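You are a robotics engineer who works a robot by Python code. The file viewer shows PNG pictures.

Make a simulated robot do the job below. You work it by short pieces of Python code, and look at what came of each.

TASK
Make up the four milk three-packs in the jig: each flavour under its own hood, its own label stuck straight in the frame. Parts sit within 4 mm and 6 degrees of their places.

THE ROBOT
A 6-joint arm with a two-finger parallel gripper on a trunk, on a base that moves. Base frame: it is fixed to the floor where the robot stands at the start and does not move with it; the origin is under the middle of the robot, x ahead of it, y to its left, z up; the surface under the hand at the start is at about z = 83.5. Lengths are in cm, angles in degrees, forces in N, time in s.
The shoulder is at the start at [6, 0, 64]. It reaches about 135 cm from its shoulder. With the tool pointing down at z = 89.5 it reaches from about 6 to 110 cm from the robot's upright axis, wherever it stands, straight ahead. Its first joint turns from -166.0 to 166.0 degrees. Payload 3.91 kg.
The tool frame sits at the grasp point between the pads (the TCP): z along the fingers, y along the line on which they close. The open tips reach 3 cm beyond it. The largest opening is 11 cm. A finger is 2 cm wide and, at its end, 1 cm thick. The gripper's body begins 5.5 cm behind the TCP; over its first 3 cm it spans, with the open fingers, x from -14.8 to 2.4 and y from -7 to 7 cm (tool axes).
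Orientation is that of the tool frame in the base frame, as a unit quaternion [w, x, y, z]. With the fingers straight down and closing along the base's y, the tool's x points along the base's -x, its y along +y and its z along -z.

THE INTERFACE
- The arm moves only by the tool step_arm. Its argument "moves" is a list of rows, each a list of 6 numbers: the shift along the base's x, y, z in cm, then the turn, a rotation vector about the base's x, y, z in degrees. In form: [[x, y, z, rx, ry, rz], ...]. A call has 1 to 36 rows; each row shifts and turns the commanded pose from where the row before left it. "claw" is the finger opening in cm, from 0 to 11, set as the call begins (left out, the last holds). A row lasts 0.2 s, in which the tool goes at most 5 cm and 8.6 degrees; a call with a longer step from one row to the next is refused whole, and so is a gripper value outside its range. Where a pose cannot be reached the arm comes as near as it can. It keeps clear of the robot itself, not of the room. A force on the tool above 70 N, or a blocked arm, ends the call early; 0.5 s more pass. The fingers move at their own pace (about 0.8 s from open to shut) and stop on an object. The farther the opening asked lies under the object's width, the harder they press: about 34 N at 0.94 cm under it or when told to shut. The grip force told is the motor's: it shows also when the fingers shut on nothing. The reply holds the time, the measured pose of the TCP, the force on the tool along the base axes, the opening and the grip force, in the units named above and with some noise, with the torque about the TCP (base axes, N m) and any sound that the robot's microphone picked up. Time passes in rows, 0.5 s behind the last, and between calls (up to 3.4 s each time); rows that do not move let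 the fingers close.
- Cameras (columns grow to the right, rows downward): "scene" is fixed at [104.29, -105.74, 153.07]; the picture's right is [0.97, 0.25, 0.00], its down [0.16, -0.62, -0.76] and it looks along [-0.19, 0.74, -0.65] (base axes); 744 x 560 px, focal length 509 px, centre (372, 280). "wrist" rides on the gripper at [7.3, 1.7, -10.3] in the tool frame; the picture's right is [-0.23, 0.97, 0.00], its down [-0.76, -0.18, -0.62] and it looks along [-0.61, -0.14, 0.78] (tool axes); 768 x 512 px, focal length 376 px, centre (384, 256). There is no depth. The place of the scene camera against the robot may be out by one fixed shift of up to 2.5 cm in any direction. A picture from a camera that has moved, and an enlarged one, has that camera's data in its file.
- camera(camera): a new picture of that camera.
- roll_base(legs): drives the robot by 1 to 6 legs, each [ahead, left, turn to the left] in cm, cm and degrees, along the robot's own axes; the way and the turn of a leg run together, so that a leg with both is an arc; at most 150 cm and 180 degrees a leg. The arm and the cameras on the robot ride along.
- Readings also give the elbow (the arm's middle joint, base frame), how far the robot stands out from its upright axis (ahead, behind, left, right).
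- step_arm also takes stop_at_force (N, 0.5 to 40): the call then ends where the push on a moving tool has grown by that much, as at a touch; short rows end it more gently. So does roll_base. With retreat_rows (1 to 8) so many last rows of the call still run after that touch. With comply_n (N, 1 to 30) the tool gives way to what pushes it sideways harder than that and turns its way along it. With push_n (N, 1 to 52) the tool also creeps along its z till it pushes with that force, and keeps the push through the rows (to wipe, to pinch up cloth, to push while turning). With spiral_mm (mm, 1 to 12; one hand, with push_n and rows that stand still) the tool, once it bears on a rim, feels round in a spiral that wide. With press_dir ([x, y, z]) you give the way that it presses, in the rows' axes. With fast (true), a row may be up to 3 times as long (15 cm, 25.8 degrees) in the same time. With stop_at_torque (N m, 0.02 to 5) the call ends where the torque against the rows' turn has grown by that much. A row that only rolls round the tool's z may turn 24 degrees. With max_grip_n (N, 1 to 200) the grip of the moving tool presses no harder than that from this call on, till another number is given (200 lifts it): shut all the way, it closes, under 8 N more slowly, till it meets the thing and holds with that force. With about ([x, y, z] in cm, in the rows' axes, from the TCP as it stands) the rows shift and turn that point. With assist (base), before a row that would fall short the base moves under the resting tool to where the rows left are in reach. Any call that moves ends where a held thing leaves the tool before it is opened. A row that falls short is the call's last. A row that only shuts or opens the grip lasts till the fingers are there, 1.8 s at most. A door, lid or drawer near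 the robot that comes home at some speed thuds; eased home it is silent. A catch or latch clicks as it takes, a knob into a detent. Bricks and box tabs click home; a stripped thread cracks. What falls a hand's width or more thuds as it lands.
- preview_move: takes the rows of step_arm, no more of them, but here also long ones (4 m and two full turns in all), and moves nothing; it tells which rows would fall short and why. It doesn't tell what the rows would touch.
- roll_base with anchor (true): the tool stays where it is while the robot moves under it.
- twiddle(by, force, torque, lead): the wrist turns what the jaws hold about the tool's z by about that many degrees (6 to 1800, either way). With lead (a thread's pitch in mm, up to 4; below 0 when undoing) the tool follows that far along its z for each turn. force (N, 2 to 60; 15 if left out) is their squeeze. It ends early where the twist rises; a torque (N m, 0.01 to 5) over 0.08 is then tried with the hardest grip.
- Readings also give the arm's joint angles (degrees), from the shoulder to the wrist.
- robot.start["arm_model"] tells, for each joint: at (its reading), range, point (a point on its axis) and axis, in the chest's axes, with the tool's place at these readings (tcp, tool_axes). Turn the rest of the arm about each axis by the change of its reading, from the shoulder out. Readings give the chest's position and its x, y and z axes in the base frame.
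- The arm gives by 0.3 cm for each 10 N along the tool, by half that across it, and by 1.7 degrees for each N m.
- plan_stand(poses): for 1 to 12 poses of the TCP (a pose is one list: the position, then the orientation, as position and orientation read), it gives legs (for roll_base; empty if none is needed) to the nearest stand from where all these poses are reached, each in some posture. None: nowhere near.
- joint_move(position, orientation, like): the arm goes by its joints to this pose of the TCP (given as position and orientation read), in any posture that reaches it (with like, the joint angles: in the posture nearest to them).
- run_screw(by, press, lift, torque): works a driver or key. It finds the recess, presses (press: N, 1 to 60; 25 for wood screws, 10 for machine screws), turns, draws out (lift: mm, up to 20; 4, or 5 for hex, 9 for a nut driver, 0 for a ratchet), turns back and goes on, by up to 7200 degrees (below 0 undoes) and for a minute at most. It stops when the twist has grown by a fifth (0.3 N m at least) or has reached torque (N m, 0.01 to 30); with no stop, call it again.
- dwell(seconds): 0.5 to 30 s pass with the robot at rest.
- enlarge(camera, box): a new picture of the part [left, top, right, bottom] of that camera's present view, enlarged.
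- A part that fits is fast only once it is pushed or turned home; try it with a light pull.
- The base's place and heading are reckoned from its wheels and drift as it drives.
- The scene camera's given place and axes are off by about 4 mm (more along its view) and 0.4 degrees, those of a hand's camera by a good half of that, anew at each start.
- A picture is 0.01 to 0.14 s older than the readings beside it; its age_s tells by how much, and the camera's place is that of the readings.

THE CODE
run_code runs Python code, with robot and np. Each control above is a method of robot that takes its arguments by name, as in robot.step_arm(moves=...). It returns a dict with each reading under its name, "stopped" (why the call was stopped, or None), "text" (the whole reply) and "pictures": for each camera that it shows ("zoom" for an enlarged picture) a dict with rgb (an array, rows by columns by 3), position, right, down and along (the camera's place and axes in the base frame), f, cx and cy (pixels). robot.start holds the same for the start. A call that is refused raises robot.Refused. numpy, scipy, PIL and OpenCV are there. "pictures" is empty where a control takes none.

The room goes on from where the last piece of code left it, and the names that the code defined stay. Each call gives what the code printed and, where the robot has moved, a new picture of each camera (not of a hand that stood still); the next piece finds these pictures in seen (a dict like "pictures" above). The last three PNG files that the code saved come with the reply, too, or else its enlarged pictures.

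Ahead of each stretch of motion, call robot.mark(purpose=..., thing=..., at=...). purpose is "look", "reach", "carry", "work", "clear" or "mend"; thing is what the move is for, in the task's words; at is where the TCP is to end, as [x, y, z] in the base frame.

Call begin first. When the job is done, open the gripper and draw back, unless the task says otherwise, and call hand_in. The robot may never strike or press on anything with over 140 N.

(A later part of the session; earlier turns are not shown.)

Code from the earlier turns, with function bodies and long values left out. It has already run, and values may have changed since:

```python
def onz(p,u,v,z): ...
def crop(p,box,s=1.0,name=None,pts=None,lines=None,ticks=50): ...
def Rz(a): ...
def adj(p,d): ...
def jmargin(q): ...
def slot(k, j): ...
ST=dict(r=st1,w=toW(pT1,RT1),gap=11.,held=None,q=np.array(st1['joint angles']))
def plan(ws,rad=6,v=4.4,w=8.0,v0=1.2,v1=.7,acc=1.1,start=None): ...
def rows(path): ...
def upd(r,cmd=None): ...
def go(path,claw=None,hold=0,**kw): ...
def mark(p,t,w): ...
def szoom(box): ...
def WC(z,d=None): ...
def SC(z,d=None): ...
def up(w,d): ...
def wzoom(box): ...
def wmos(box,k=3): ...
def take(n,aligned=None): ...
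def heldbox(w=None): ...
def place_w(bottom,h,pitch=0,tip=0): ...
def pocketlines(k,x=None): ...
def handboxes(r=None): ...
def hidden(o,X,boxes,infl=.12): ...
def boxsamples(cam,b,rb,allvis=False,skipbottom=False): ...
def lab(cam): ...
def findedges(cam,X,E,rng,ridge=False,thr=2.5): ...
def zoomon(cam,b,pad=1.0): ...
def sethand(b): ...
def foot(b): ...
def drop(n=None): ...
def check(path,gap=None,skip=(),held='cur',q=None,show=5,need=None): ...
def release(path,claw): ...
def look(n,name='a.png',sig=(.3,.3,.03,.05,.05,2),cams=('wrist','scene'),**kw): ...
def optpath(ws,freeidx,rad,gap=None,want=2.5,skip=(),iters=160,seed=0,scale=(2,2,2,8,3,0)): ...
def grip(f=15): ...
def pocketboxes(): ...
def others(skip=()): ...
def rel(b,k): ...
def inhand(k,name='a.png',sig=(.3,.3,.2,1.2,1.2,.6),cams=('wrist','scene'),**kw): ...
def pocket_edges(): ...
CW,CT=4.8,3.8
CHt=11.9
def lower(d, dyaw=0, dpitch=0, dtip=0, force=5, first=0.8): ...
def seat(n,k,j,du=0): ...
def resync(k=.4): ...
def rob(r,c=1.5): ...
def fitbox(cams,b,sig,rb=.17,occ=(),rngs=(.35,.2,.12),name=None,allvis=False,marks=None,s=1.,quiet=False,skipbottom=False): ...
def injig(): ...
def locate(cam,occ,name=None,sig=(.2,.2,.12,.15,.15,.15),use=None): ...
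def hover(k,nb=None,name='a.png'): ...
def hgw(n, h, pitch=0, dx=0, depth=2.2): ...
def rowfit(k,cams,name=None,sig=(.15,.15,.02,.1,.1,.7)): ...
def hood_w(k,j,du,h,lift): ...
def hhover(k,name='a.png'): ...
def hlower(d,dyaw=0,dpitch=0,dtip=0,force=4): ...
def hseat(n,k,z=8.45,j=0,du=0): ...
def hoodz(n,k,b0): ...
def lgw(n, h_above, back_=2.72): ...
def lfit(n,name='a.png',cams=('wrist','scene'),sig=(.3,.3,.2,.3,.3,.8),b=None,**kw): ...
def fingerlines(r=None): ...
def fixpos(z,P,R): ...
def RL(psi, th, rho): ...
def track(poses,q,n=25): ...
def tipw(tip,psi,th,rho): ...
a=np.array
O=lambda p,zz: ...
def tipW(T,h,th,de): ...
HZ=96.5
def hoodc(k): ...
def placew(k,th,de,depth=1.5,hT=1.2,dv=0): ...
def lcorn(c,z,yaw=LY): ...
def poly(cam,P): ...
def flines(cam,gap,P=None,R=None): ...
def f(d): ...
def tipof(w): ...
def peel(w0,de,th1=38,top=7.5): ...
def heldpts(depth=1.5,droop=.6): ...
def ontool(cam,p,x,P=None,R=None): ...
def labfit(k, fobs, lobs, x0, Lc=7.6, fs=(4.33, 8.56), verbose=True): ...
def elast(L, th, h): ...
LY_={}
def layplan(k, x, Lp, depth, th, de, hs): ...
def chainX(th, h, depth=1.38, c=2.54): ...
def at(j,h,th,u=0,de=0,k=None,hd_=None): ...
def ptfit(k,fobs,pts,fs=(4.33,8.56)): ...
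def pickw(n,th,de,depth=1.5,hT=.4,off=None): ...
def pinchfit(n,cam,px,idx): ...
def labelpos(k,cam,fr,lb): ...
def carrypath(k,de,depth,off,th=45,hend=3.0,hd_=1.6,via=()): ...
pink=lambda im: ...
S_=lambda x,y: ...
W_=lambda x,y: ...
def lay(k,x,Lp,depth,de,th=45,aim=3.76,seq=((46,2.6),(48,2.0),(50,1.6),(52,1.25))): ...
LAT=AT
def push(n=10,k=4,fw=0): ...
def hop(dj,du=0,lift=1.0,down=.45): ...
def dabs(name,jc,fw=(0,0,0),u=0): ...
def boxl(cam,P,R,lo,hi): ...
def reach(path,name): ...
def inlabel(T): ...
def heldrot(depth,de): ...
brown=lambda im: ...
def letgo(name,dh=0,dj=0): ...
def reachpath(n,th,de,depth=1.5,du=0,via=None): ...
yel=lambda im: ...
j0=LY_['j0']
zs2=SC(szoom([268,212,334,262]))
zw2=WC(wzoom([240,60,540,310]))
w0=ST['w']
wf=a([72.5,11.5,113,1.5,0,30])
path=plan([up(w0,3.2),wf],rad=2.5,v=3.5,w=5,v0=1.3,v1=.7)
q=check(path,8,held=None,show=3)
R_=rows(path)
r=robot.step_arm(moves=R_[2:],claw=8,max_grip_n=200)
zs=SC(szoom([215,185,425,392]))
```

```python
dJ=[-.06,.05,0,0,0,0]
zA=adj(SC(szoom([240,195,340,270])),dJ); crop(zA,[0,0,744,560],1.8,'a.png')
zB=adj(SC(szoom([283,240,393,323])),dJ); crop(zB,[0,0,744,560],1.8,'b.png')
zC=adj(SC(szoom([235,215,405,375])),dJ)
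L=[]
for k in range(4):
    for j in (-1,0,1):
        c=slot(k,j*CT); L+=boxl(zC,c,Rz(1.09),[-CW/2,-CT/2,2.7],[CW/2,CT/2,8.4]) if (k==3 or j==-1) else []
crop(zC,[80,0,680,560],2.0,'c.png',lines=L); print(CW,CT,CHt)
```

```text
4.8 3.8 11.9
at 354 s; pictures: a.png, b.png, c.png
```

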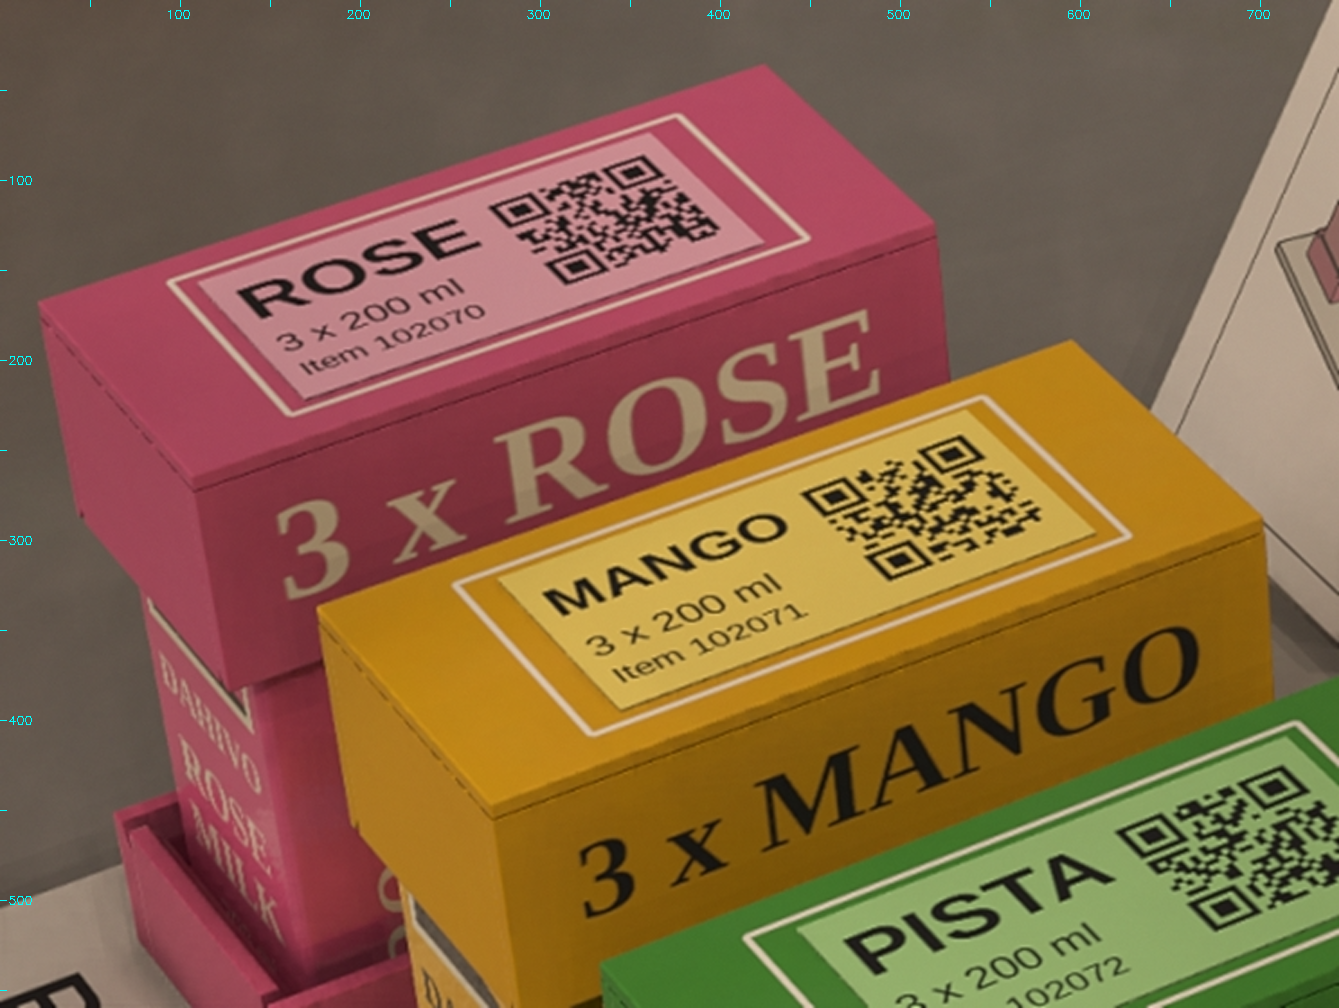

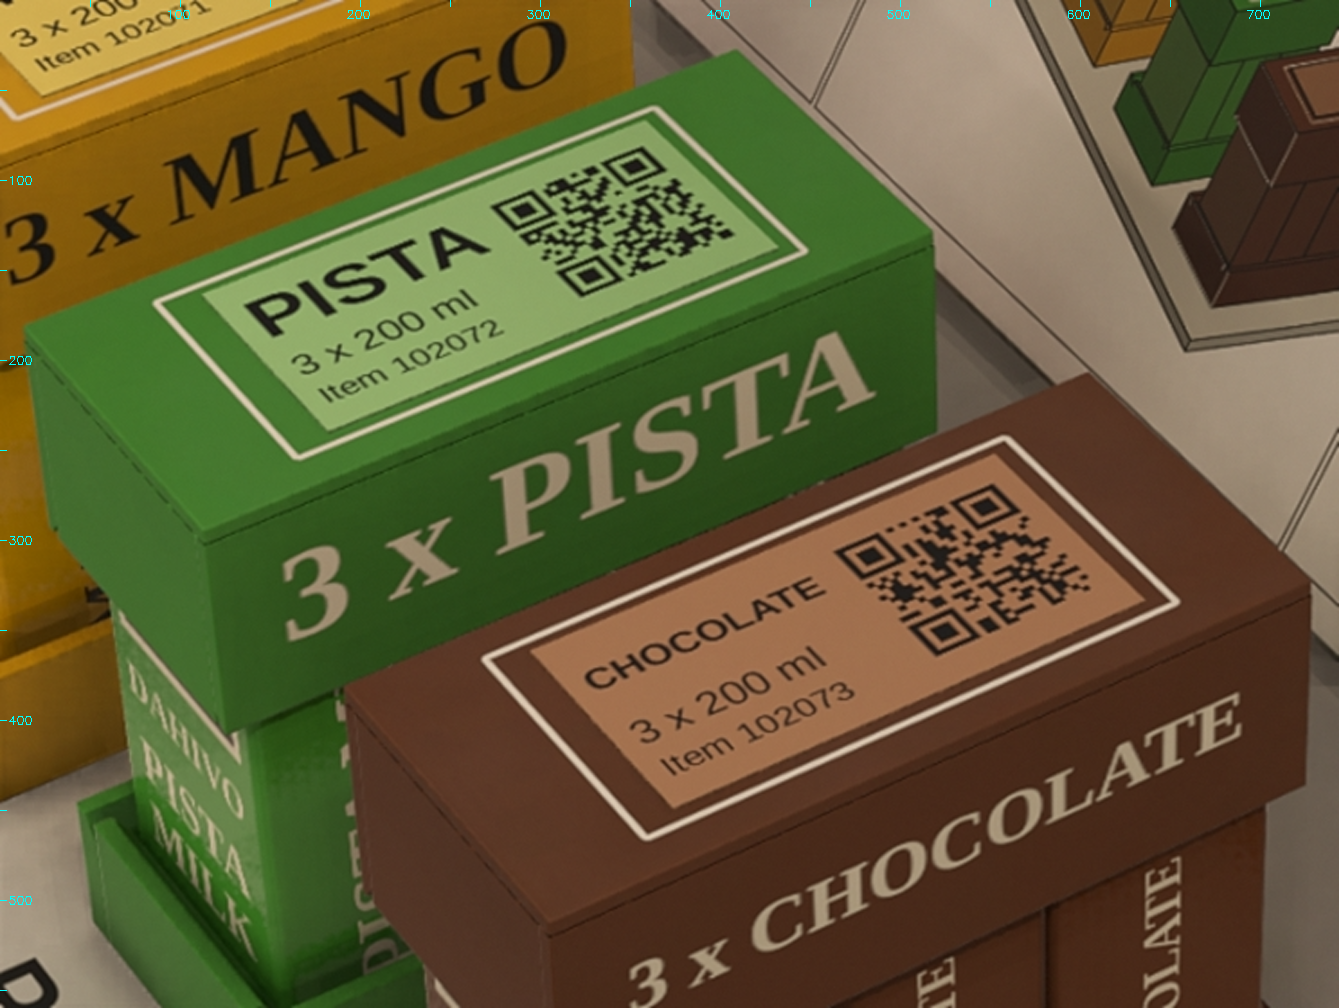

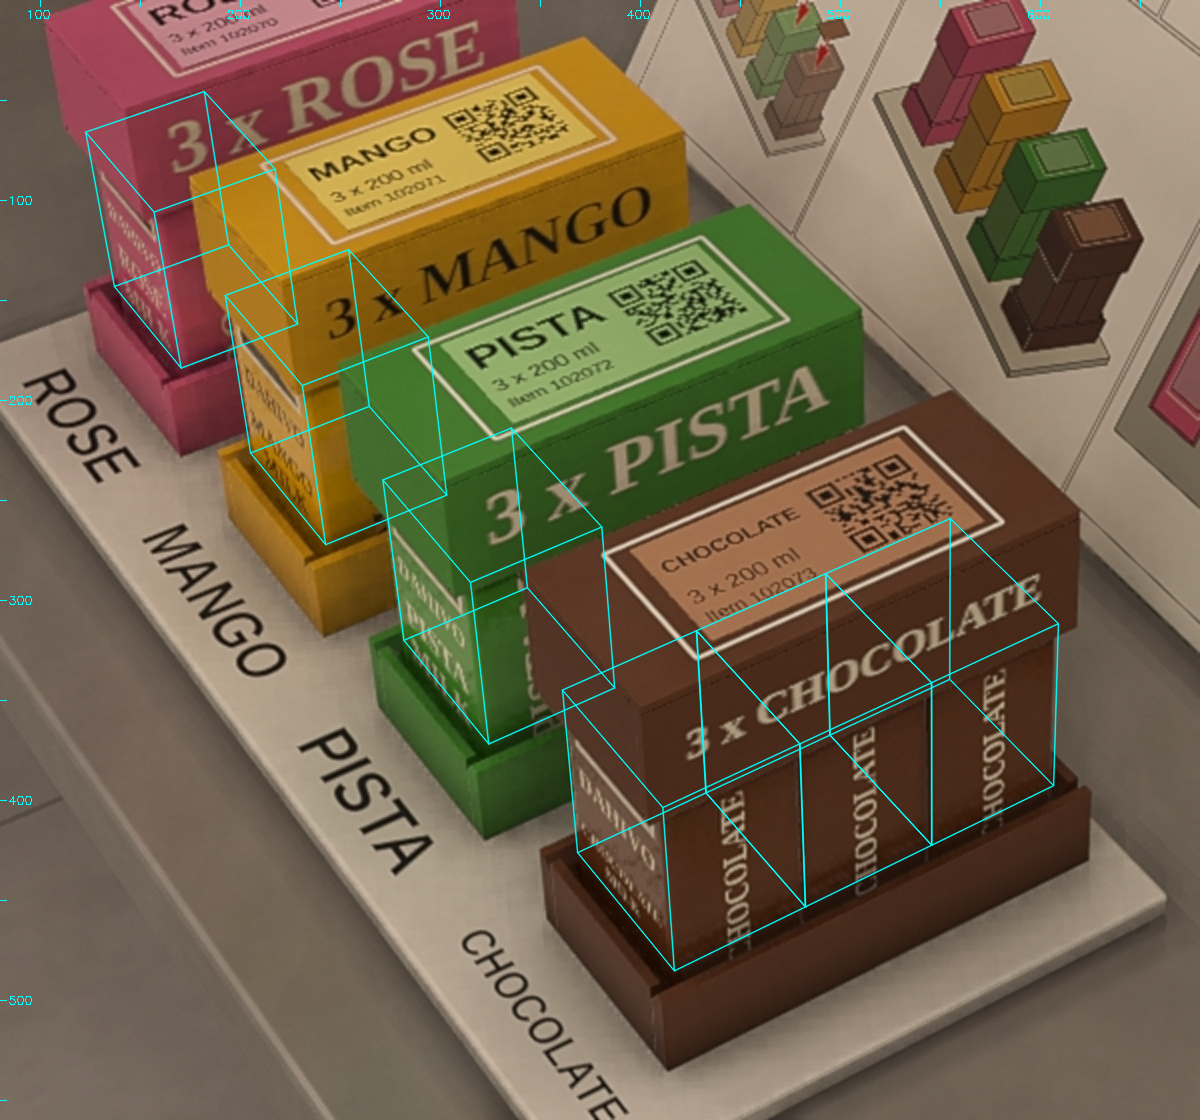

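```python
for k,cam,fr,lb in ((0,zA,[[168,282],[290,415],[808,238],[680,116]],[[197,282],[305,399],[765,242],[650,133]]),
                    (1,zA,[[454,585],[592,734],[1130,535],[985,397]],[[498,577],[620,708],[1095,533],[966,409]]),
                    (2,zB,[[155,303],[299,457],[806,250],[655,108]],[[202,294],[329,430],[779,247],[644,120]]),
                    (3,zB,[[484,659],[647,837],[1177,602],[1006,437]],[[530,650],[674,808],[1144,599],[993,453]])):
    print(['rose','mango','pista','chocolate'][k]); labelpos(k,cam,a(fr)/1.8,a(lb)/1.8)
    c=a([onz(cam,*(a(q)/1.8),HZ) for q in fr]); d=(c[2]+c[3]-c[0]-c[1]); print('hood yaw',(np.degrees(np.arctan2(-d[0],d[1]))-1.09).round(2))
```

```text
rose
label in frame: centre [-0.02 -0.13] yaw 0.2 len 7.59 wid 3.84
frame centre in pocket axes [-0.18  0.02 12.29]
hood yaw -0.05
mango
label in frame: centre [-0.09  0.1 ] yaw 0.17 len 7.57 wid 3.85
frame centre in pocket axes [-0.13  0.16 12.29]
hood yaw -0.0
pista
label in frame: centre [-0.05  0.18] yaw 0.09 len 7.61 wid 3.85
frame centre in pocket axes [-0.11 -0.18 12.29]
hood yaw 0.26
chocolate
label in frame: centre [-0.05  0.13] yaw 0.06 len 7.61 wid 3.84
frame centre in pocket axes [-0.07 -0.11 12.29]
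hood yaw -0.1
at 354 s; pictures: none, as the robot has not moved
```

Request:
hand_in()

```text
Handed in.
```

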